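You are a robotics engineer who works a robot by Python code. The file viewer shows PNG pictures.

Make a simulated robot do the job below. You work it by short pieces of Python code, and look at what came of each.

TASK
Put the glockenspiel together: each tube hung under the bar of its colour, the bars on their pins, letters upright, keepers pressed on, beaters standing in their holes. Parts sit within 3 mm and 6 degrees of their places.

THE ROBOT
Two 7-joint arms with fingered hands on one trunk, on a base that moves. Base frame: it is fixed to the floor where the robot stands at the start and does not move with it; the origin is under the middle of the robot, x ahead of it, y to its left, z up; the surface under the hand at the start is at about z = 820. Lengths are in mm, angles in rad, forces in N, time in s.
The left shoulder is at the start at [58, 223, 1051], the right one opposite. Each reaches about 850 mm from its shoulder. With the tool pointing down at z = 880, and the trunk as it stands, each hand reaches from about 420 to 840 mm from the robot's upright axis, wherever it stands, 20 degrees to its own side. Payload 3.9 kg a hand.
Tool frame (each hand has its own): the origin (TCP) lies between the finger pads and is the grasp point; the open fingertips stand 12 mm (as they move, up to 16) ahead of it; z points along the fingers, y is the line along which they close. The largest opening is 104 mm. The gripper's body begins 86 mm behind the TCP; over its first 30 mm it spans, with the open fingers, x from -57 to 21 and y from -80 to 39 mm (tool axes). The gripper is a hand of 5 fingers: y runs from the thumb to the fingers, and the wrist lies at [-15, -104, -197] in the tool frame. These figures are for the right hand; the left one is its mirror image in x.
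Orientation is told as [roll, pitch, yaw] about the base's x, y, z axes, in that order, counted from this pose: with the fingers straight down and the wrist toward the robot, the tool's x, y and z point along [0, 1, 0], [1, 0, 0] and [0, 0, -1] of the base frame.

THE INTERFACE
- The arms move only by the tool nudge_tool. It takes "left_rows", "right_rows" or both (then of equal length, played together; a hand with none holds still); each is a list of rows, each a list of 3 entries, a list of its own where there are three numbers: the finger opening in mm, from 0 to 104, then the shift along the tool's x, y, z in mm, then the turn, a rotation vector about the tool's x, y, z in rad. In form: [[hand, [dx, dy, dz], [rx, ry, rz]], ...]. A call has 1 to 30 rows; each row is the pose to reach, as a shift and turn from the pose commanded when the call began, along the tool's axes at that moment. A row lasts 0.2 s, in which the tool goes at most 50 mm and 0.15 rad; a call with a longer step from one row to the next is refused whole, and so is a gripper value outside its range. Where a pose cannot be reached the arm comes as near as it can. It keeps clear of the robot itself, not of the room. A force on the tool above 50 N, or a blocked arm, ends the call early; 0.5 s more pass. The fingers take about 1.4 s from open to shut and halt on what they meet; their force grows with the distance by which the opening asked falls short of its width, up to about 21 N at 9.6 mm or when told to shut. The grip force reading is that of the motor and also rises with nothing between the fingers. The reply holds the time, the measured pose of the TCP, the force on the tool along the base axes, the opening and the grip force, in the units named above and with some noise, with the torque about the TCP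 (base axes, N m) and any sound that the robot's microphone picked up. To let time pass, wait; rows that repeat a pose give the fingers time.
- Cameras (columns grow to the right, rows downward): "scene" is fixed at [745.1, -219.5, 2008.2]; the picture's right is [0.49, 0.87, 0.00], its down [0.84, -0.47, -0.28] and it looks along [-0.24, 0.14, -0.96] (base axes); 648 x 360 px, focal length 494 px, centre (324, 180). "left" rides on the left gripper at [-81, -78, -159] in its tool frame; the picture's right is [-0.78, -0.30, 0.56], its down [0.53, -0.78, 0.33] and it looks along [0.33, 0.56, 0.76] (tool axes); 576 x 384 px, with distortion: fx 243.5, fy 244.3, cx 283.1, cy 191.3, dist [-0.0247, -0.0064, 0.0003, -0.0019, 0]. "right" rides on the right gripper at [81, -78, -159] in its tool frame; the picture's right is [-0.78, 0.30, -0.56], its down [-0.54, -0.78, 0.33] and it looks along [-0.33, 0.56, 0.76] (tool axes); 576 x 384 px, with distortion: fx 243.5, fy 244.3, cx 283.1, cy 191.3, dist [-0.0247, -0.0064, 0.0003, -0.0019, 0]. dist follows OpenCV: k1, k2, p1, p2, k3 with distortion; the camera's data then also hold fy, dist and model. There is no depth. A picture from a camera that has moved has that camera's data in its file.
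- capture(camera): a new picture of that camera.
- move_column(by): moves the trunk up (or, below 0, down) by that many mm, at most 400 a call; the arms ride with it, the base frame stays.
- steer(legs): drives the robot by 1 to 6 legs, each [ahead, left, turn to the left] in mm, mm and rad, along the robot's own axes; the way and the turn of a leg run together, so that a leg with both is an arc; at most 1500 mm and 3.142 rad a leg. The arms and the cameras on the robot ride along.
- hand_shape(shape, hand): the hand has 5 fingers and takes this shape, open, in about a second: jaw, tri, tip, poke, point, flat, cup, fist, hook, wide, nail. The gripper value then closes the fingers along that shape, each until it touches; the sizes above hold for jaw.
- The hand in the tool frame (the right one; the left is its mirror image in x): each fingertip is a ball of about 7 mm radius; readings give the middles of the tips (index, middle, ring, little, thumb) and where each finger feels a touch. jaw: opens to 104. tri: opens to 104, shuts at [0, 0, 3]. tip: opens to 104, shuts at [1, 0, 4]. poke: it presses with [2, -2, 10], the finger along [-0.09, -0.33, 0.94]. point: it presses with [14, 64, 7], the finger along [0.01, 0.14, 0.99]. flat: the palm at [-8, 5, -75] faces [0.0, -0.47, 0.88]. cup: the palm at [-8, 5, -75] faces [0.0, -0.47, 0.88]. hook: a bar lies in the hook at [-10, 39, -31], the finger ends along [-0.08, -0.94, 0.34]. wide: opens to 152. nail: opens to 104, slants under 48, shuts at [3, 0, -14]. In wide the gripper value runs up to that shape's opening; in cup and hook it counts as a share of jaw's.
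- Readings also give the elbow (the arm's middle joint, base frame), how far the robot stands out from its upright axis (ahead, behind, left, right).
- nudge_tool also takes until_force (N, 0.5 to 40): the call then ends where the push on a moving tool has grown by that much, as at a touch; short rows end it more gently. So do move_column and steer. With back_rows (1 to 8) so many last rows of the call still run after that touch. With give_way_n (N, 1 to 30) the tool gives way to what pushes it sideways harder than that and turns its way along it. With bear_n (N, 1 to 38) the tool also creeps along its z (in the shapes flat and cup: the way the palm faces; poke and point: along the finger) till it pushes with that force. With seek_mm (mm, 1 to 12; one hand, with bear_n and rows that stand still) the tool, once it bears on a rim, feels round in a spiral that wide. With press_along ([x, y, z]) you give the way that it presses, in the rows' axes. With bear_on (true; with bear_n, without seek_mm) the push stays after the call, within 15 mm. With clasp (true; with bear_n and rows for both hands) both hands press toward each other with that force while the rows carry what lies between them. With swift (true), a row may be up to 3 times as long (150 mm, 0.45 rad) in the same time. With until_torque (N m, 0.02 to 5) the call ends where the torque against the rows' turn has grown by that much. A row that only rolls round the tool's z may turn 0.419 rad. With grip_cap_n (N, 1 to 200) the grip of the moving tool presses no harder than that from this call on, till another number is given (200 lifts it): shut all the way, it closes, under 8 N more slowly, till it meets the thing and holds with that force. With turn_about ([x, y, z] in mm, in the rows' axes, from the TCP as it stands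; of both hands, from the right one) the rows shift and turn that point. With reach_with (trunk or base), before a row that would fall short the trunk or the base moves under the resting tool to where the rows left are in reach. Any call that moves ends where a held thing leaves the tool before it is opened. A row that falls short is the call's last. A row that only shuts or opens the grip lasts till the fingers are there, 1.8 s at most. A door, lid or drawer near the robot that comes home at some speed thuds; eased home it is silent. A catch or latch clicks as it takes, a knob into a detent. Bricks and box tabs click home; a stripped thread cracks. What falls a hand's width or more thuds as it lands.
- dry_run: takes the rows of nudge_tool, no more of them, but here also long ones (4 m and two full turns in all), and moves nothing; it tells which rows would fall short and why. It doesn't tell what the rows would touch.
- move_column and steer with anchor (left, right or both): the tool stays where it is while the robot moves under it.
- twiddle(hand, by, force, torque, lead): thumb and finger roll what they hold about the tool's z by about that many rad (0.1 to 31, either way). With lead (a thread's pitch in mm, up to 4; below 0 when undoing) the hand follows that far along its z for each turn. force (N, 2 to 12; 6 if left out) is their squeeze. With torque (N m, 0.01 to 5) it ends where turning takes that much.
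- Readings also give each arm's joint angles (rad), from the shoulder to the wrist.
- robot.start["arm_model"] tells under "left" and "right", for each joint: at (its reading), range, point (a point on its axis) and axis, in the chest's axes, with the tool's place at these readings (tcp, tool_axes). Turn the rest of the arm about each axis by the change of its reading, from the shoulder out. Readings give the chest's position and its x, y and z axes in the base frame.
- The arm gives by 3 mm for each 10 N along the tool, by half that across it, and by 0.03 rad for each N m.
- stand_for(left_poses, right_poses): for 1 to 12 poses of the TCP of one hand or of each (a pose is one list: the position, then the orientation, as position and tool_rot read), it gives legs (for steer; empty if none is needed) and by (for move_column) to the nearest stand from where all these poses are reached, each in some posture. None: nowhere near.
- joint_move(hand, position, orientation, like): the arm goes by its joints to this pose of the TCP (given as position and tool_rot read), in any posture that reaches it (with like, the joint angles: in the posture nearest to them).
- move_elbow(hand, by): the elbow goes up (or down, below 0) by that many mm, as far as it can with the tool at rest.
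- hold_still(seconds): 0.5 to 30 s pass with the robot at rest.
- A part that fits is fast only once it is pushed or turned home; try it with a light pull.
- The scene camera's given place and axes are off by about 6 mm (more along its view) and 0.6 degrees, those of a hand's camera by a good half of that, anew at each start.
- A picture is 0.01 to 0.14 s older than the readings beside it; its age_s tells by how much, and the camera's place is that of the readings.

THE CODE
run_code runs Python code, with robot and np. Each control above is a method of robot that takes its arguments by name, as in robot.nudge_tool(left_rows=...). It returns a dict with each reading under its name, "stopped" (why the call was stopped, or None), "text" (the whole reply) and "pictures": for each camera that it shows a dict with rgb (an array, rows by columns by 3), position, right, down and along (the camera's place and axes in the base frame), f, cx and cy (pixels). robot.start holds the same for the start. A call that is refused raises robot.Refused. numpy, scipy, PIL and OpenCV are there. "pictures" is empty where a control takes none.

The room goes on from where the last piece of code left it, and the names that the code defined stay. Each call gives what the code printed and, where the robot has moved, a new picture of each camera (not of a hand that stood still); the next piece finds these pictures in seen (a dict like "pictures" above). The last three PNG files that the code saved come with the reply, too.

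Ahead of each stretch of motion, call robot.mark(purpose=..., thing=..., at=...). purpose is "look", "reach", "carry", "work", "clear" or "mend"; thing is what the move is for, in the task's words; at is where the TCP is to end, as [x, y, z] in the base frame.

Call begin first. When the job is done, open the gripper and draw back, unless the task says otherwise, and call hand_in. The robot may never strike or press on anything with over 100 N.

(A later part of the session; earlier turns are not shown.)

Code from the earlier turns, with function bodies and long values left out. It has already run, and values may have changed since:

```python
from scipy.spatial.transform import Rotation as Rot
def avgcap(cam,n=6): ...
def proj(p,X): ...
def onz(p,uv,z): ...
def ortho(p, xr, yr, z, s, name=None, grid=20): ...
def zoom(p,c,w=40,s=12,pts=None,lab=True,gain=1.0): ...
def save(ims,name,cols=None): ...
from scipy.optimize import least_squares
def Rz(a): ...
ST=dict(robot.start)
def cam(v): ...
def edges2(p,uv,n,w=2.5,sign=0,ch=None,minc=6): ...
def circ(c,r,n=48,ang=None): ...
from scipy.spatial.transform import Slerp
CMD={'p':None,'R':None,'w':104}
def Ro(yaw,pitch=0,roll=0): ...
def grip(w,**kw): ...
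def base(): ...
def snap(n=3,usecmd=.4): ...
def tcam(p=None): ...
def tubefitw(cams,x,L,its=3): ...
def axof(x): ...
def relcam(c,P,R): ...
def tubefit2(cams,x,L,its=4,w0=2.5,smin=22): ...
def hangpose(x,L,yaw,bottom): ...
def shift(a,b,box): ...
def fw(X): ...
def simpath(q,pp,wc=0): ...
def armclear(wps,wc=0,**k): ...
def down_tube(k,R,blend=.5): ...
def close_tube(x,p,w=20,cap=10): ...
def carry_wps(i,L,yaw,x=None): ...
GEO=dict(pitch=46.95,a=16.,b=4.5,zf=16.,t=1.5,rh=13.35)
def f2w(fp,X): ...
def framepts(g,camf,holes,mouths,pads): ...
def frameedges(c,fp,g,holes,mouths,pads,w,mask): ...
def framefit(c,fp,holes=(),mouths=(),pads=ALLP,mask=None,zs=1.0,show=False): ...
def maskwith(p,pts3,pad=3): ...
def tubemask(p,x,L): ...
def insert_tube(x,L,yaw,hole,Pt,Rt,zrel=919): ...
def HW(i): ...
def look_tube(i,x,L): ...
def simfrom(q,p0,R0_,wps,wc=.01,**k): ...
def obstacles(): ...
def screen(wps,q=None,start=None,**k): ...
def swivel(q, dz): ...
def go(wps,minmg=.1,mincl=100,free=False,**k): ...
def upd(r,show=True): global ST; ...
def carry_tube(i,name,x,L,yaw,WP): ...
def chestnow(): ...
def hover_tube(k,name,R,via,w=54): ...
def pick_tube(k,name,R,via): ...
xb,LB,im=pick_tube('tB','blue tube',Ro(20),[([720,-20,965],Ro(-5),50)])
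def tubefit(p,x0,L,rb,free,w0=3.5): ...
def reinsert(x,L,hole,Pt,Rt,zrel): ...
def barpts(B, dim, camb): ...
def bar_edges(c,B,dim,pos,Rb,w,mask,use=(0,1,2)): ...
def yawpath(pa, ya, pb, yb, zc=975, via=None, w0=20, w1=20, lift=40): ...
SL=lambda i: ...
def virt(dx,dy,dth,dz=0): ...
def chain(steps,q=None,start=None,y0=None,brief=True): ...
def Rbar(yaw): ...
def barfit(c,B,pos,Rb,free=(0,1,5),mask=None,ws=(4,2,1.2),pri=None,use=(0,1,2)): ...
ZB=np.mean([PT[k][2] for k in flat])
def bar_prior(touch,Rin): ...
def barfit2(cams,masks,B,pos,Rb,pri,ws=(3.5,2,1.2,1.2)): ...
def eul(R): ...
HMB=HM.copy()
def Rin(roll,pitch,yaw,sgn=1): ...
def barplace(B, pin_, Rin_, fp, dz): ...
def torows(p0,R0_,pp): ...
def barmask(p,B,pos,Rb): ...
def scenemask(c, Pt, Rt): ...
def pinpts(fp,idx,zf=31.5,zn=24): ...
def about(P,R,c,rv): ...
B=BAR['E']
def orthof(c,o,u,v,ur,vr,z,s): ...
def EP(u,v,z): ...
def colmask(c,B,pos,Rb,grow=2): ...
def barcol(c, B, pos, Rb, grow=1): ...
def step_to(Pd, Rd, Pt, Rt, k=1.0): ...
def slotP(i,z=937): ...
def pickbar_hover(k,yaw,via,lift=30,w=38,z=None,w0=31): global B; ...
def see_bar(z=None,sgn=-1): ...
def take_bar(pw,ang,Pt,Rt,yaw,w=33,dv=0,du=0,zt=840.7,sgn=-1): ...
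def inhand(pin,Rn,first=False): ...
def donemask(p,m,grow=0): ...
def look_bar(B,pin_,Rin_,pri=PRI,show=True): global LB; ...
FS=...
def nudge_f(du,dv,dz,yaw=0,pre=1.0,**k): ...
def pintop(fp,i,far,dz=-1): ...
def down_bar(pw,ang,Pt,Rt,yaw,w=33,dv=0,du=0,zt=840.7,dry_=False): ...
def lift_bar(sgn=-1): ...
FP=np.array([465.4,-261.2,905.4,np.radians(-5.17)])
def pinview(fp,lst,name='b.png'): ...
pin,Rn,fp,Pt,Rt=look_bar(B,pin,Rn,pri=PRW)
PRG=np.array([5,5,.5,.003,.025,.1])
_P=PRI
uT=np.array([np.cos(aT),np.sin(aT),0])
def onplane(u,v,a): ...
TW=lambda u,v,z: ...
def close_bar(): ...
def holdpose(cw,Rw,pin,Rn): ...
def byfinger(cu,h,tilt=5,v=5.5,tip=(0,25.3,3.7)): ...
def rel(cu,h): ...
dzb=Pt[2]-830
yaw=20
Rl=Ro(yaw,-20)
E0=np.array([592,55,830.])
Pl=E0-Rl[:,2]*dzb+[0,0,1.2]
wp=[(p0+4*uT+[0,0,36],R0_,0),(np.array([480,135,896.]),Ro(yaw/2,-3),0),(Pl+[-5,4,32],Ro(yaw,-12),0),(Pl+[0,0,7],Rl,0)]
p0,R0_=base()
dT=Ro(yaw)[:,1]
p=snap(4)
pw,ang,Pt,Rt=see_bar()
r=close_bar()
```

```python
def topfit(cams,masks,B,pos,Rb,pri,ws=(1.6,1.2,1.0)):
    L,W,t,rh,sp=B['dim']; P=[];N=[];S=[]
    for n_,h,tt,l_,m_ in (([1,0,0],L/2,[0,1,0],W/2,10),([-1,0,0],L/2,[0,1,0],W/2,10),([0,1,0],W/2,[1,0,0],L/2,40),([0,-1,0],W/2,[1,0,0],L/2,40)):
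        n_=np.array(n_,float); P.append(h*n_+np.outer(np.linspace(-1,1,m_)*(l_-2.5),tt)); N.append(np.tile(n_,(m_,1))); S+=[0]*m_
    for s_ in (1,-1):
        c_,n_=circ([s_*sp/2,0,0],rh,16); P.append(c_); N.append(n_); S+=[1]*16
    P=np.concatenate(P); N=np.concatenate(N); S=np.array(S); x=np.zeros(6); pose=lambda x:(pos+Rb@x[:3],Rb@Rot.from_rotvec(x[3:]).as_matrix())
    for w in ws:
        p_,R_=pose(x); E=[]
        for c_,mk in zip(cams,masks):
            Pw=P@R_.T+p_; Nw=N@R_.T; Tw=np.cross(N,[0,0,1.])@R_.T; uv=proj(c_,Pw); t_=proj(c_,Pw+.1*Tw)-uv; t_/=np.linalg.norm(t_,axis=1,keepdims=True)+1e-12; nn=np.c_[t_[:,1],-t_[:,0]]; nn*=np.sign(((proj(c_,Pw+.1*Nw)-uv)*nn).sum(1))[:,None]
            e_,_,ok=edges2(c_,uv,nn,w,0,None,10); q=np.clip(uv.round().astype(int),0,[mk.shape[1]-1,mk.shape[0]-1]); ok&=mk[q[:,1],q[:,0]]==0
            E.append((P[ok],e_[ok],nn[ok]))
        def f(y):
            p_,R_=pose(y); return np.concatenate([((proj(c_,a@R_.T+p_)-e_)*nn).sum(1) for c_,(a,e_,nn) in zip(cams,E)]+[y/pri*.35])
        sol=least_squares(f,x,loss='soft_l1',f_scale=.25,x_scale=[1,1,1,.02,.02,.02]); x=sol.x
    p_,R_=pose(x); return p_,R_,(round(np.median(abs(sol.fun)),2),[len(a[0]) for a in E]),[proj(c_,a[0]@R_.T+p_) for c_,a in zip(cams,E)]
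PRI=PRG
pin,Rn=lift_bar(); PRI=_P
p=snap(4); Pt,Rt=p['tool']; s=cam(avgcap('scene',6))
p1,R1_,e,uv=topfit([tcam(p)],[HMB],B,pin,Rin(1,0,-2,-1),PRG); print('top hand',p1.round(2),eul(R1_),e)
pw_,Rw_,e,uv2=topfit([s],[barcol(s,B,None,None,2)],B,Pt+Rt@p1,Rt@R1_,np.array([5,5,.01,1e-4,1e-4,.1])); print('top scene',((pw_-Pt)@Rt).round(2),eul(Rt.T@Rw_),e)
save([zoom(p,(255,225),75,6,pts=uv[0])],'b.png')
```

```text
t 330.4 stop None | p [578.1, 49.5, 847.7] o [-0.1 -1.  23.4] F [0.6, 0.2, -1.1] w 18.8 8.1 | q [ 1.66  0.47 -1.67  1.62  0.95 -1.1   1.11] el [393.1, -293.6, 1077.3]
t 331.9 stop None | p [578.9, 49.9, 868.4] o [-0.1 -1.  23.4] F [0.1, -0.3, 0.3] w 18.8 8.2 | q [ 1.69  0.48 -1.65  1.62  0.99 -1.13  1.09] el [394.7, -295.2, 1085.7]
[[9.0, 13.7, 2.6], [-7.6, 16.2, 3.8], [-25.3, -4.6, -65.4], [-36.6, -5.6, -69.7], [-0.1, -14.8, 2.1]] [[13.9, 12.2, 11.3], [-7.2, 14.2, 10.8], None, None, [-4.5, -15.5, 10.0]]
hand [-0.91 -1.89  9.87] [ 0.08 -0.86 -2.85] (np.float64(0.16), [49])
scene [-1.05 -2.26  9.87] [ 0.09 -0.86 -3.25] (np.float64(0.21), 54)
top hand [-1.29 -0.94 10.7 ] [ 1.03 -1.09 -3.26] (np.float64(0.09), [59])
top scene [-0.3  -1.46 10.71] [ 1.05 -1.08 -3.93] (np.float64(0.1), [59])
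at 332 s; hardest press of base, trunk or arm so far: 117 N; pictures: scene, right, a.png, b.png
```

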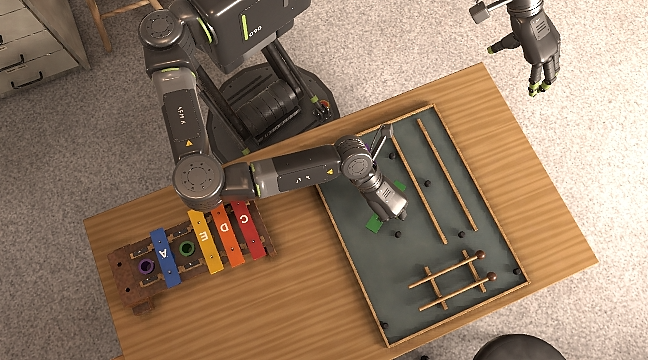

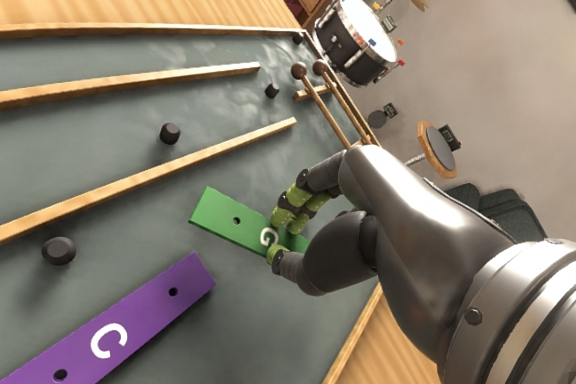

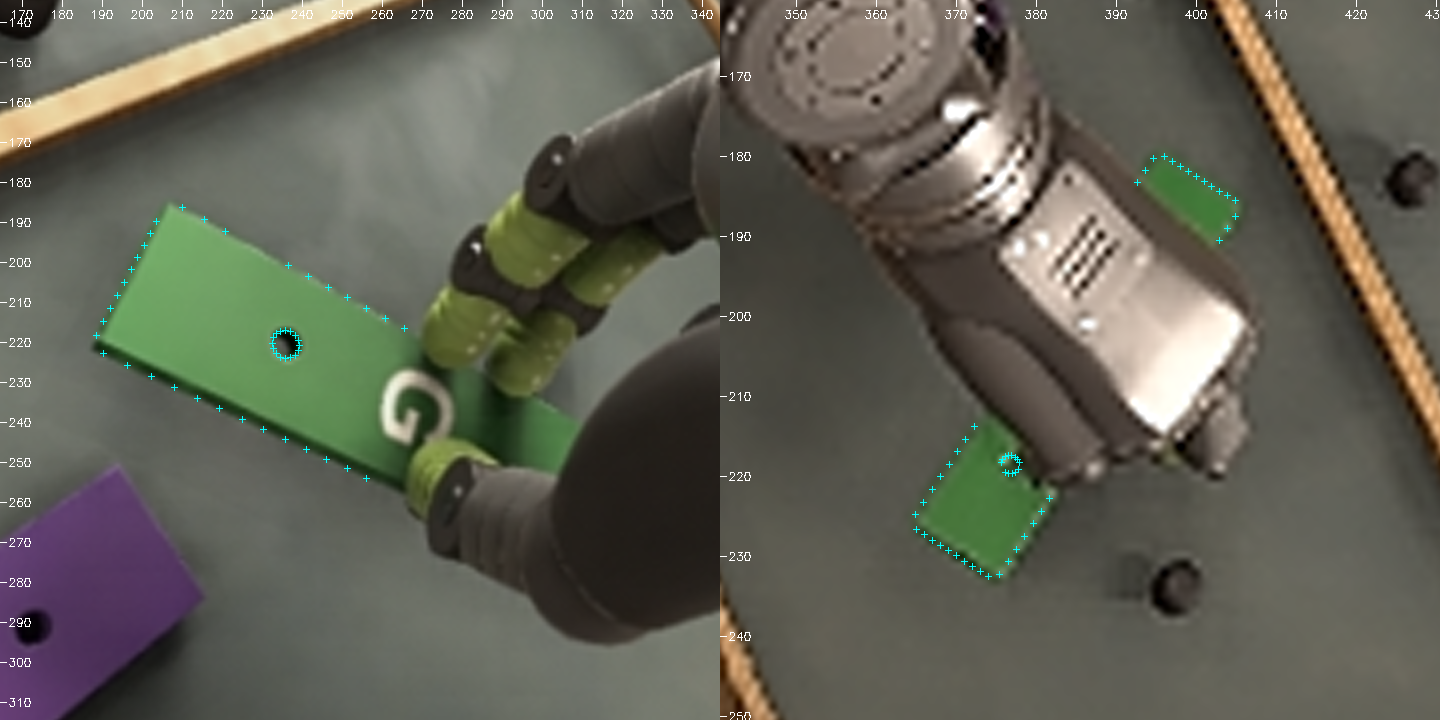

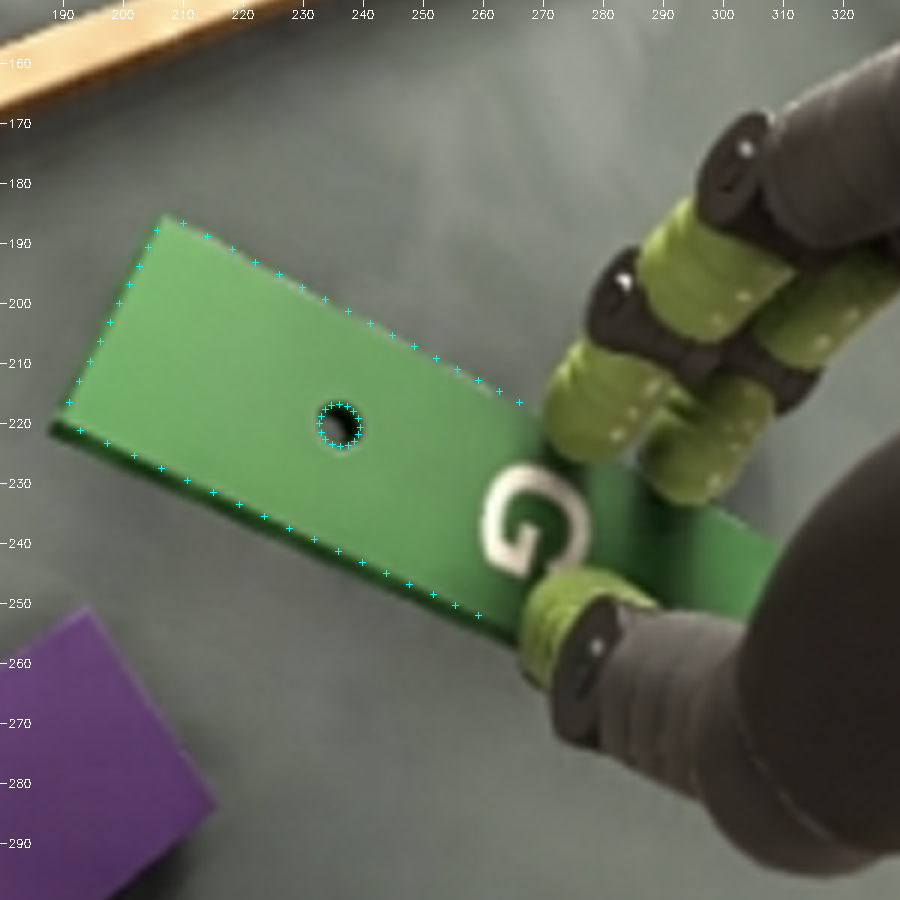

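```python
pin,Rn=np.array([-1,-1.4,10.1]),Rin(.8,-.9,-3.5,-1)
Ph,Rh=barplace(B,pin,Rn,FP,23); p0,R0_=base(); sl=Slerp([0,1],Rot.from_matrix([R0_,Rh])); Rs=lambda t:sl(t).as_matrix()
wp=[(p0+[-6,-18,22],Rs(.05),15),(np.array([510,-150,966.]),Rs(.55),15),(np.array([470,-300,972.]),Rs(.95),15),(Ph+[0,6,13],Rh,15),(Ph,Rh,15)]; print(Ph,screen(wp,vmax=27))
r=go(wp,vmax=27,wmax=.1,rad=22,hold=1); print(r.get('right_touch'))
def look2(pin,Rn):
    pin_,Rn_,fp,Pt,Rt=look_bar(B,pin,Rn,pri=np.array([5,5,.4,.003,PP,.1]))
    p,s=LB['p'],LB['s']
    p1,R1_,e,uv=topfit([tcam(p)],[HMB],B,np.r_[pin_[:2],pin[2]],Rn_,np.array([5,5,.3,.003,PP,.1])); print('top hand',p1.round(2),eul(R1_),e)
    pw_,Rw_,e,uv2=topfit([s],[barcol(s,B,None,None,2)],B,Pt+Rt@p1,Rt@R1_,np.array([5,5,.01,1e-4,1e-4,.1])); print('top scene',((pw_-Pt)@Rt).round(2),eul(Rt.T@Rw_),e)
    for f_,a,b_,t in ((fp,Pt+Rt@p1,Rt@R1_,'TOP HAND '),(FS,pw_,Rw_,'TOP SCENE')):
        Rf=Rz(f_[3]).T@b_; cf=(a-f_[:3])@Rz(f_[3])-[0,-GEO['pitch']*(B['slot']-1),GEO['zf']+5]; h=np.array([B['sp']/2,0,0])
        print(t,'far',(cf+Rf@h-h).round(2),'near',(cf-Rf@h+h).round(2),'rpy',np.degrees(Rot.from_matrix(Rf).as_euler('xyz')).round(2))
    return pin_,Rn_,fp,Pt,Rt
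PP=.025
pin,Rn,fp,Pt,Rt=look2(pin,Rn)
pinview(fp,((3,0),(3,1),(5,0),(5,1),(6,0)))
```

```text
[ 452.13800432 -399.40859444  959.15485411] {'elbow': 164, 'link': 159, 'mg': np.float64(0.45), 'j': 6, 'err': np.float64(0.0), 'q': array([ 1.74,  1.57, -1.41,  1.55,  2.19, -1.55, -1.18]), 'el': array([ 159., -541., 1094.])}
t 333.5 stop stopped in row 7 (right hand): the held thing left the tool; the commanded pose is now the measured one | p [549.0, -37.7, 921.3] o [ 0.2 -1.2 38. ] F [-0.1, 0.4, -0.3] w 13.8 7.1 | q [ 1.77  0.81 -1.58  1.85  1.24 -1.04  0.68] el [352.7, -396.8, 1107.2]
Traceback (most recent call last):
  File "code163", line 4, in <module>
    r=go(wp,vmax=27,wmax=.1,rad=22,hold=1); print(r.get('right_touch'))
  File "code64", line 7, in go
    if r['stopped'] and not any(a in k for a in ('until_force','bear_n')): raise RuntimeError('stopped')
                                                                           ^^^^^^^^^^^^^^^^^^^^^^^^^^^^^
RuntimeError: stopped
at 333 s; hardest press of base, trunk or arm so far: 117 N; pictures: scene, right
```

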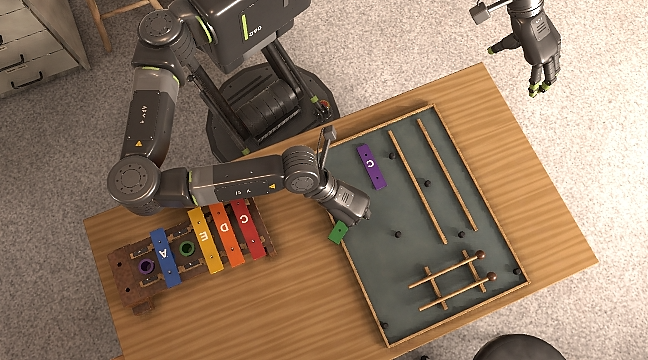

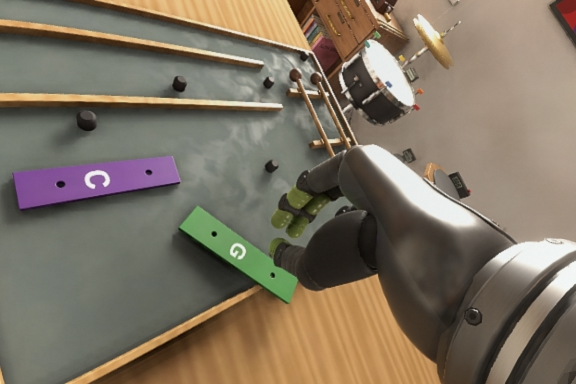

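```python
p=snap(5); c=cam(p); s=cam(avgcap('scene',8)); Pt,Rt=p['tool']; S_G=s; P_G=p
save([ortho(c,(460,660),(-130,90),840,4),ortho(s,(460,660),(-130,90),840,4)],'a.png')
h1=onz(c,np.array([213.8,233.7]),838)[0]; h2=onz(c,np.array([272.5,274.7]),844)[0]; print(h1,h2,np.linalg.norm(h1-h2))
a0=np.arctan2(*(h2-h1)[[1,0]]); Rg=Rot.from_euler('xyz',[0,-.09,a0]).as_matrix(); pg=(h1+h2)/2
mh=HMB; ms=barcol(s,B,None,None,2)
pg,Rg,e,uv=topfit([c,s],[mh,ms],B,pg,Rg,np.array([5,5,5,.2,.1,.1]),ws=(3,2,1.2,1)); print(pg.round(2),np.degrees(Rot.from_matrix(Rg).as_euler('xyz')).round(2),e)
print((np.array([[a*69.3,b*15,-5] for a in (1,-1) for b in (1,-1)])@Rg.T+pg).round(1))
save([zoom(p,(238,255),70,7,pts=uv[0])],'b.png')
```

```text
[533.48879949  -8.37773649 838.        ] [570.7694706  -74.66736129 844.        ] 76.28999144328
[552.66 -41.46 839.44] [ -2.38  -5.2  -61.22] (np.float64(0.08), [78, 54])
[[ 599.1  -95.3  840.1]
 [ 572.8 -109.6  841.4]
 [ 532.6   25.7  827.6]
 [ 506.3   11.4  828.8]]
at 333 s; hardest press of base, trunk or arm so far: 117 N; pictures: a.png, b.png
```

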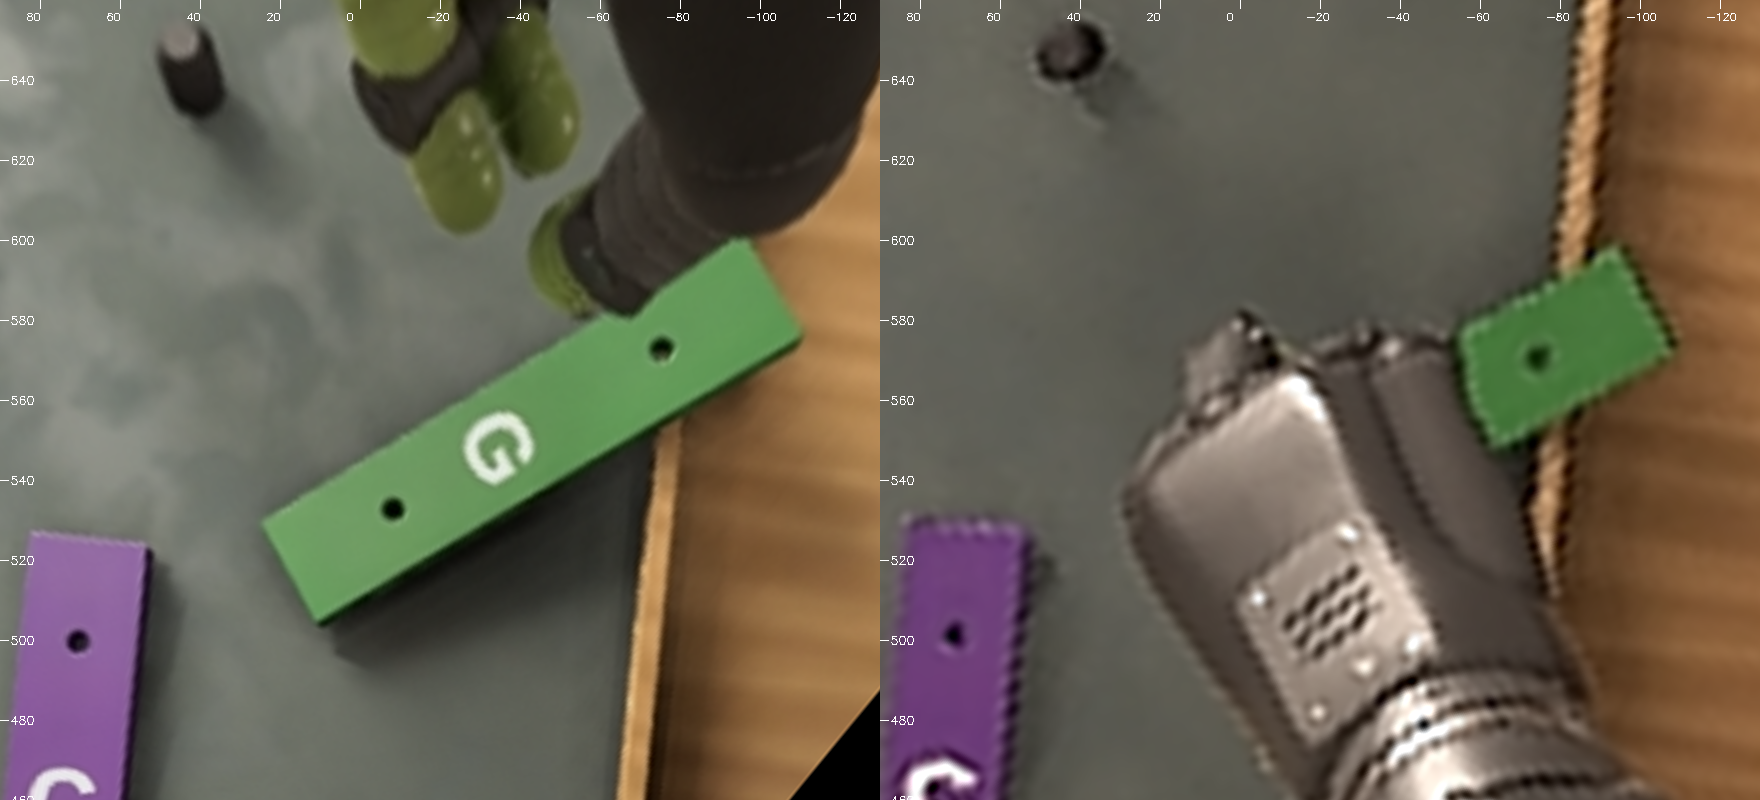

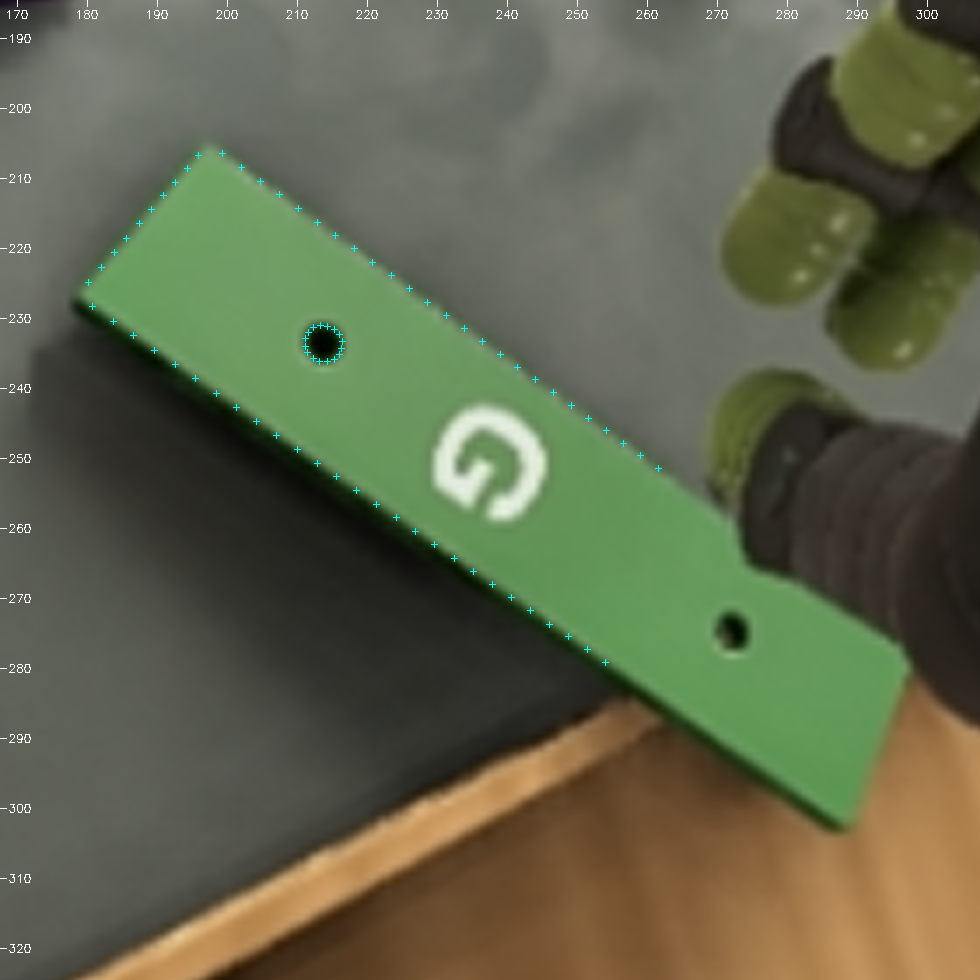

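```python
Mt=Rot.from_rotvec(uT*np.radians(-5.9)).as_matrix(); Rg=Mt@Rz(np.radians(-61.1)); print(np.degrees(Rot.from_matrix(Rg).as_euler('xyz')))
pg=np.array([552.2,-41.3,841.5]); n=Rg[:,2]
Rpick=Rg@Rin(0,0,0,-1).T; Pp=pg+n*26
print(screen([(Pp,Rpick,42),(pg,Rpick,42)]))
robot.mark(purpose='mend',thing='green G bar',at=pg.round().tolist())
r=upd(robot.hand_shape(shape='nail',hand='right')); CMD['w']=104; print(r['right_fingertips'])
r=go([(Pp+n*12,Rpick,42),(Pp,Rpick,42)],vmax=7,rad=4,hold=3); print(r['right_fingertips'],r['right_grip_width'])
p=snap(4); Pt,Rt=p['tool']
pg2,Rg2,e,uv=topfit([cam(p)],[HMB],B,pg,Rg,np.array([5,5,.01,1e-4,1e-4,.1]),ws=(3,2,1.2,1)); print(pg2.round(2),np.degrees(Rot.from_matrix(Rg2).as_euler('xyz')).round(2),e,'in tool',((pg2-Pt)@Rt).round(2),eul(Rt.T@Rg2))
save([zoom(p,(275,225),75,6,pts=uv[0])],'a.png')
```

```text
[ -3.34134429  -4.86541604 -60.95800516]
{'elbow': 160, 'link': 136, 'mg': np.float64(0.67), 'j': 4, 'err': np.float64(0.0), 'q': array([ 1.67,  0.71, -1.69,  1.81,  1.01, -1.12,  0.92]), 'el': array([ 370., -368., 1083.])}
t 334.4 stop None | p [548.2, -38.7, 920.5] o [ 0.  -1.3 38. ] F [0.0, -0.2, 0.6] w 100.4 0.0 | q [ 1.77  0.81 -1.58  1.85  1.23 -1.04  0.68] el [352.4, -398.3, 1108.6]
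[[0.7, 57.5, 3.1], [-9.4, -4.3, -43.0], [-24.9, -7.2, -57.0], [-36.4, -7.8, -61.7], [-0.2, -58.0, 1.8]]
t 337.1 stop None | p [551.5, -38.3, 868.9] o [-4.8  3.4 28.5] F [-0.6, 0.5, 0.6] w 41.5 0.0 | q [ 1.73  0.71 -1.68  1.82  1.07 -1.16  0.91] el [369.2, -367.1, 1098.7]
[[0.8, 27.4, -14.0], [-8.6, -4.3, -47.4], [-25.3, -7.6, -55.0], [-36.4, -7.8, -61.7], [2.1, -29.6, -14.1]] 41.5
[551.59 -41.94 841.57] [ -3.34  -4.87 -61.01] (np.float64(0.14), [74]) in tool [-0.88 -0.2  26.86] [-0.03 -0.08 -0.17]
at 337 s; hardest press of base, trunk or arm so far: 117 N; pictures: scene, right, a.png
```

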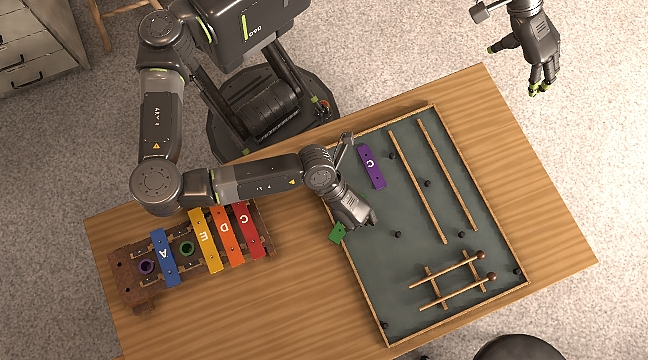

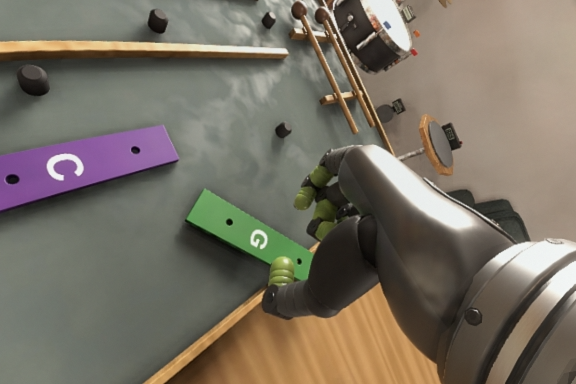

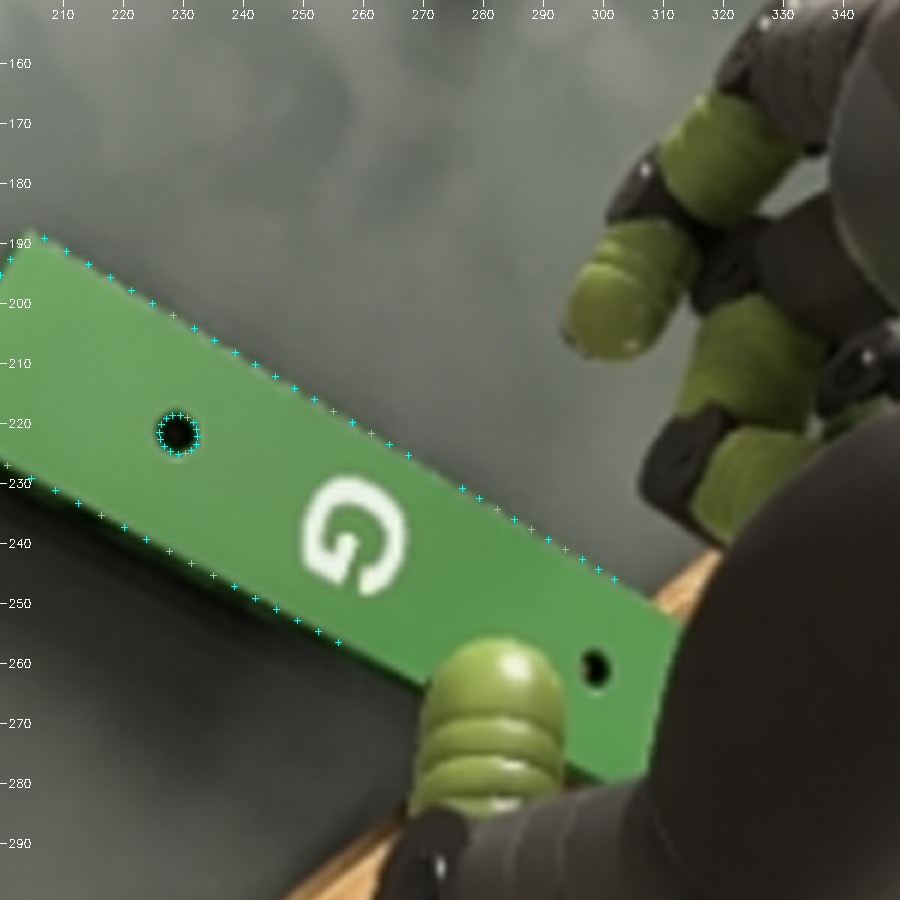

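```python
Rd=Rg2@Rin(0,0,0,-1).T; Pd=pg2-Rd@np.array([1.4,-1.1,-11.2]); Pc,Rc=step_to(Pd,Rd,Pt,Rt)
r=go([(Pc+n*12,Rc,42),(Pc,Rc,42)],vmax=4.5,rad=2,until_force=2.5); print(r.get('right_touch'),r['right_fingertips'])
p=snap(4); Pt,Rt=p['tool']
p1,R1_,e,uv=topfit([tcam(p)],[HMB],B,(pg2-Pt)@Rt,Rt.T@Rg2,np.array([5,5,.5,.003,.01,.1]),ws=(3,2,1.2,1)); print(p1.round(2),eul(R1_),e)
save([zoom(p,(275,225),75,6,pts=uv[0])],'a.png')
```

```text
t 339.5 stop None | p [554.8, -44.5, 828.7] o [-4.8  3.4 28.4] F [-0.5, 0.7, 0.2] w 41.6 0.0 | q [ 1.66  0.72 -1.7   1.8   0.99 -1.1   0.92] el [368.9, -369.5, 1076.4]
None [[0.8, 27.4, -14.0], [-8.6, -4.3, -47.4], [-25.3, -7.6, -55.0], [-36.4, -7.8, -61.7], [2.1, -29.6, -14.1]]
[  2.12  -0.86 -11.33] [-0.08 -0.08 -0.22] (np.float64(0.1), [57])
at 339 s; hardest press of base, trunk or arm so far: 117 N; pictures: scene, right, a.png
```

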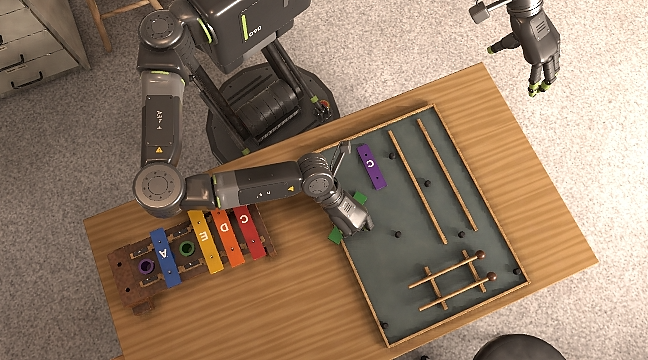

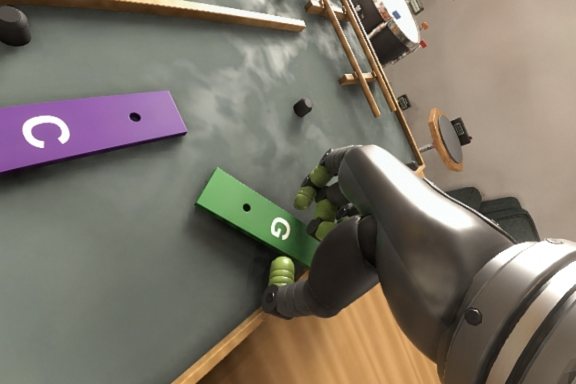

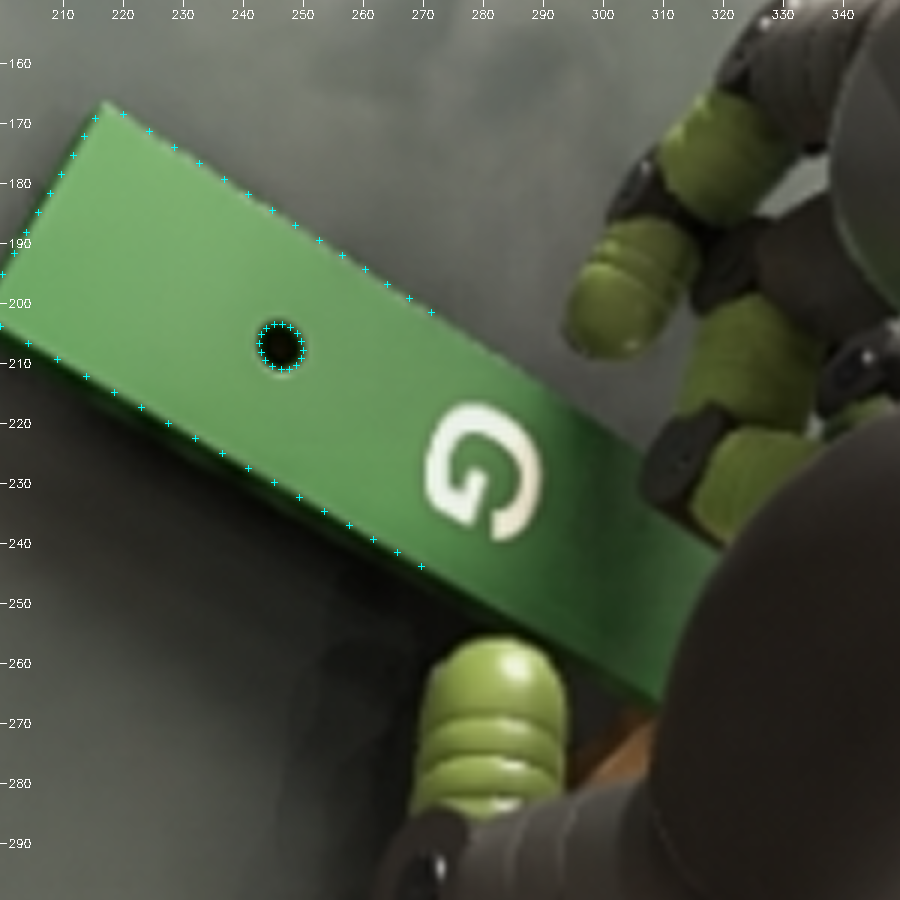

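```python
r=grip(12,grip_cap_n=6); print(r.get('right_touch'))
p=snap(4); Pt,Rt=p['tool']
HMN=HMB.copy()
p1,R1_,e,uv=topfit([tcam(p)],[HMN],B,p1,R1_,np.array([5,5,1.5,.03,.02,.1]),ws=(3,2,1.2,1)); print(p1.round(2),eul(R1_),e)
save([zoom(p,(275,225),75,6,pts=uv[0])],'a.png')
```

```text
t 340.8 stop None | p [553.6, -44.7, 830.7] o [-4.6  3.4 28.5] F [-0.1, -0.8, 3.2] w 24.1 6.2 | q [ 1.66  0.72 -1.7   1.8   0.99 -1.1   0.92] el [366.2, -371.5, 1078.1]
   tips [[2.4, 16.8, -12.8], [-8.9, -4.0, -53.2], [-24.7, -6.9, -60.1], [-36.0, -7.2, -66.5], [1.9, -23.1, -14.2]]
[[0.3, 12.5, -8.3], None, None, None, [-1.6, -16.8, -6.8]]
[  2.97  -2.   -17.05] [23.05 -2.08 -0.39] (np.float64(0.12), [31])
at 341 s; hardest press of base, trunk or arm so far: 117 N; pictures: scene, right, a.png
```

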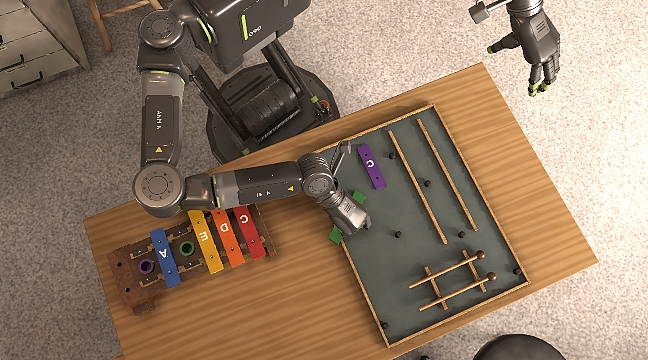

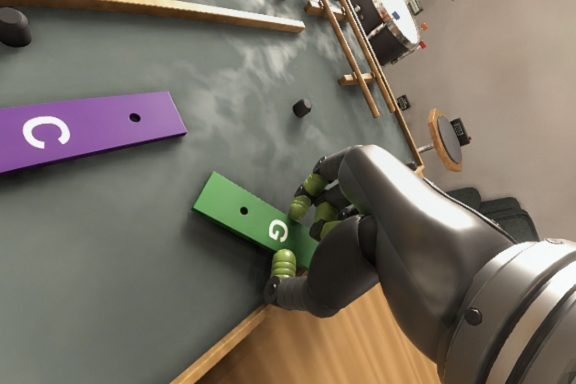

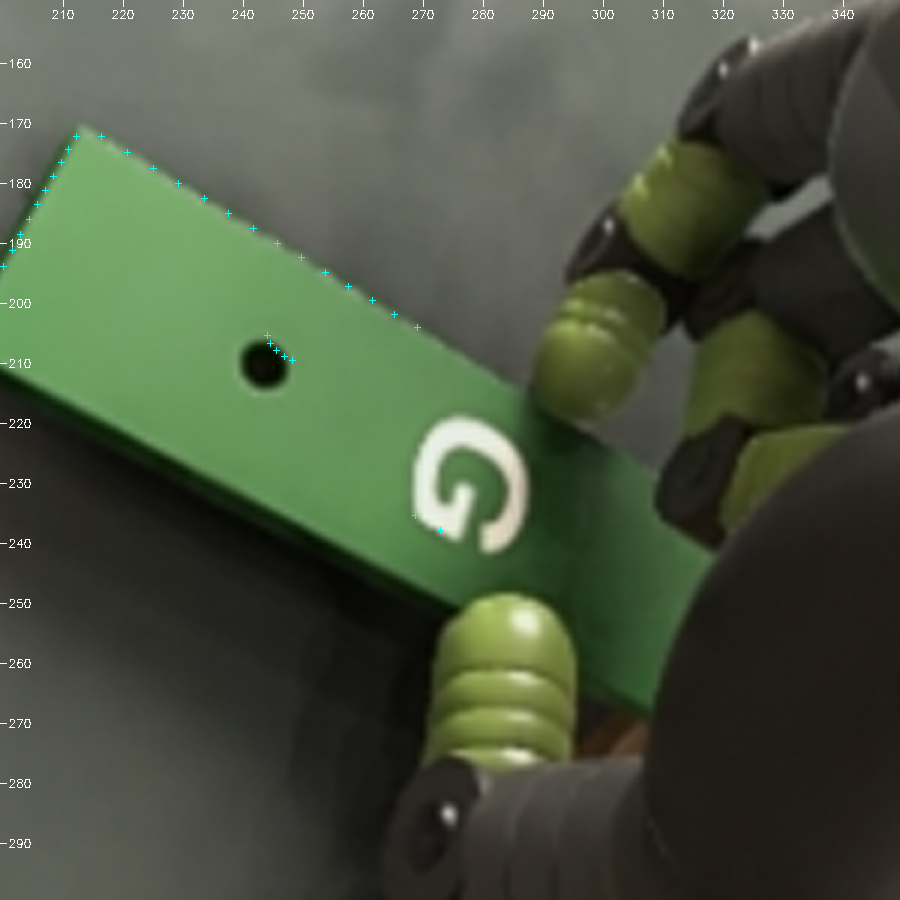

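```python
PN=np.array([5,5,1.0,.02,.04,.1])
def inh(p1,R1_,ws=(4,3,2,1.2,1),show=True):
    p=snap(4); p1,R1_,e,uv=topfit([tcam(p)],[HMN],B,p1,R1_,PN,ws=ws); print('in hand',p1.round(2),eul(R1_),e,'touch',ST.get('right_touch'),'tips',np.array(ST['right_fingertips'])[[0,4]].tolist())
    if show: save([zoom(p,(260,220),75,6,pts=uv[0])],'a.png')
    return p1,R1_
p1,R1_=inh(np.array([2.5,-3.3,-10.3]),Rin(0,0,-1.5,-1))
p0,R0_=base(); r=go([(p0+[0,0,12],R0_,12)],vmax=4)
p1,R1_=inh(p1,R1_)
r=upd(robot.hold_still(seconds=2.5)); p1,R1_=inh(p1,R1_)
```

```text
in hand [ 2.44 -2.14 -9.47] [-0.73 -0.39 -1.59] (np.float64(0.08), [56]) touch [[0.3, 12.5, -8.3], None, None, None, [-1.6, -16.8, -6.8]] tips [[2.4, 16.8, -12.8], [1.9, -23.1, -14.2]]
t 342.3 stop None | p [554.3, -43.5, 842.5] o [-4.7  3.3 28.4] F [0.0, -1.3, -1.0] w 22.9 5.5 | q [ 1.67  0.72 -1.68  1.81  1.02 -1.12  0.92] el [368.1, -369.2, 1079.6]
in hand [ 2.98 -1.27 -7.91] [ 1.19 -8.01 -0.78] (np.float64(0.09), [58]) touch [[-0.9, 12.5, -6.7], None, None, None, [-0.9, -17.8, -6.5]] tips [[2.4, 16.8, -12.8], [2.0, -22.6, -14.6]]
t 344.8 stop None | p [554.3, -43.5, 842.4] o [-4.7  3.3 28.4] F [-0.2, -0.3, -0.4] w 22.9 6.2 | q [ 1.67  0.72 -1.68  1.81  1.01 -1.12  0.92] el [368.1, -369.2, 1079.6]
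in hand [ 2.65 -2.22 -8.  ] [-0.95 -8.43 -0.15] (np.float64(0.08), [58]) touch [[-0.8, 12.7, -7.8], None, None, None, [-0.9, -18.1, -7.2]] tips [[2.5, 16.0, -13.9], [1.6, -23.6, -14.1]]
at 345 s; hardest press of base, trunk or arm so far: 117 N; pictures: scene, right, a.png
```

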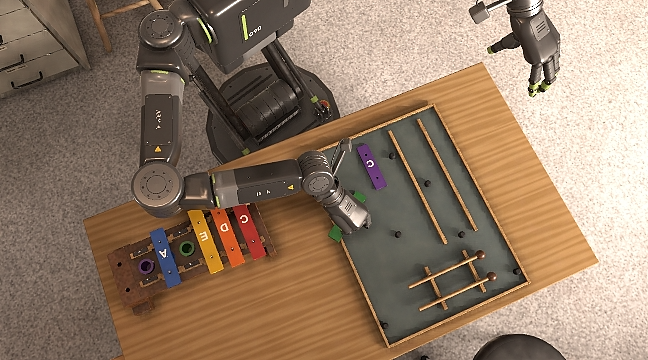

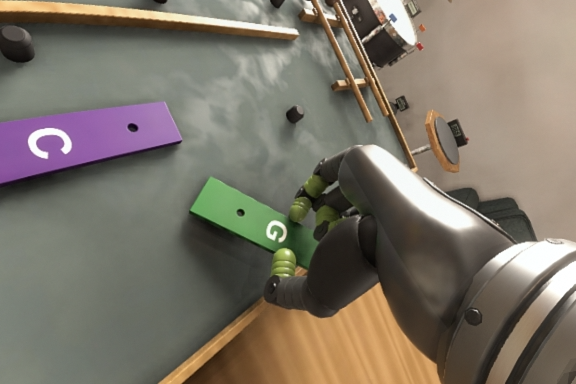

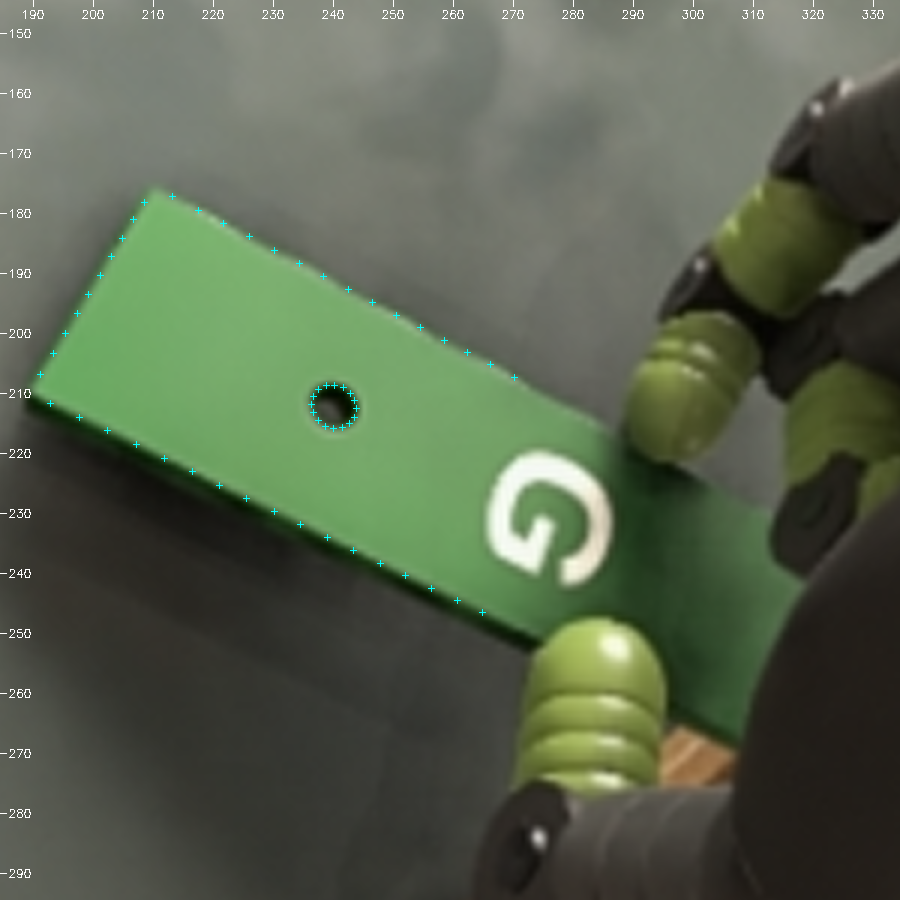

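```python
p0,R0_=base(); r=go([(p0-[0,0,10.5],R0_,12)],vmax=4,until_force=2)
r=grip(38); p0,R0_=base()
RX=-.045; Rpick=Rg@Rin(0,0,0,-1).T@Rot.from_euler('x',RX).as_matrix()
r=go([(p0+n*14,R0_,38),(pg+n*26,Rpick,38)],vmax=12,rad=4)
r=upd(robot.hand_shape(shape='tri',hand='right')); CMD['w']=104
r=grip(33)
p=snap(4); Pt,Rt=p['tool']
pg2,Rg2,e,uv=topfit([cam(p)],[HMB],B,pg,Rg,np.array([5,5,.3,.004,.004,.1]),ws=(5,3,2,1.2,1)); print(pg2.round(2),np.degrees(Rot.from_matrix(Rg2).as_euler('xyz')).round(2),e,'in tool',((pg2-Pt)@Rt).round(2),eul(Rt.T@Rg2))
save([zoom(p,(255,235),80,6,pts=uv[0])],'a.png')
```

```text
t 346.5 stop None | p [553.6, -42.7, 831.4] o [-4.7  3.3 28.5] F [-0.2, -0.8, -0.2] w 22.6 5.8 | q [ 1.66  0.71 -1.69  1.81  0.99 -1.11  0.92] el [366.1, -368.5, 1077.0]
t 348.0 stop None | p [553.7, -42.7, 831.7] o [-4.7  3.4 28.4] F [-0.2, 0.0, -0.7] w 37.6 0.0 | q [ 1.66  0.71 -1.69  1.81  0.99 -1.11  0.92] el [366.1, -368.5, 1077.0]
   tips [[2.6, 26.1, -13.9], [-9.2, -4.5, -47.6], [-24.5, -6.6, -56.2], [-36.7, -8.4, -62.0], [1.3, -26.9, -14.7]]
t 349.4 stop None | p [554.7, -36.7, 866.7] o [-5.2  0.7 29.1] F [0.1, 0.0, 0.3] w 37.8 0.1 | q [ 1.71  0.72 -1.67  1.85  1.01 -1.14  0.93] el [368.4, -372.9, 1093.4]
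t 350.3 stop None | p [554.3, -36.7, 866.6] o [-5.2  0.7 29.1] F [0.2, -0.6, -0.8] w 95.6 0.1 | q [ 1.71  0.72 -1.67  1.85  1.01 -1.14  0.93] el [368.4, -372.9, 1093.4]
t 352.7 stop None | p [554.3, -36.7, 866.6] o [-5.2  0.7 29.1] F [-0.2, 0.0, -0.2] w 30.8 0.1 | q [ 1.71  0.72 -1.67  1.85  1.01 -1.14  0.93] el [368.4, -372.9, 1093.4]
   tips [[8.9, 23.1, 4.2], [-8.8, 23.3, 3.6], [-24.4, -6.4, -55.6], [-36.1, -8.0, -61.4], [0.4, -24.4, 3.2]]
[549.32 -41.87 840.52] [ -3.34  -4.86 -60.84] (np.float64(0.13), [72]) in tool [ 0.79 -4.97 27.11] [ 2.62  0.22 -0.06]
at 353 s; hardest press of base, trunk or arm so far: 117 N; pictures: scene, right, a.png
```

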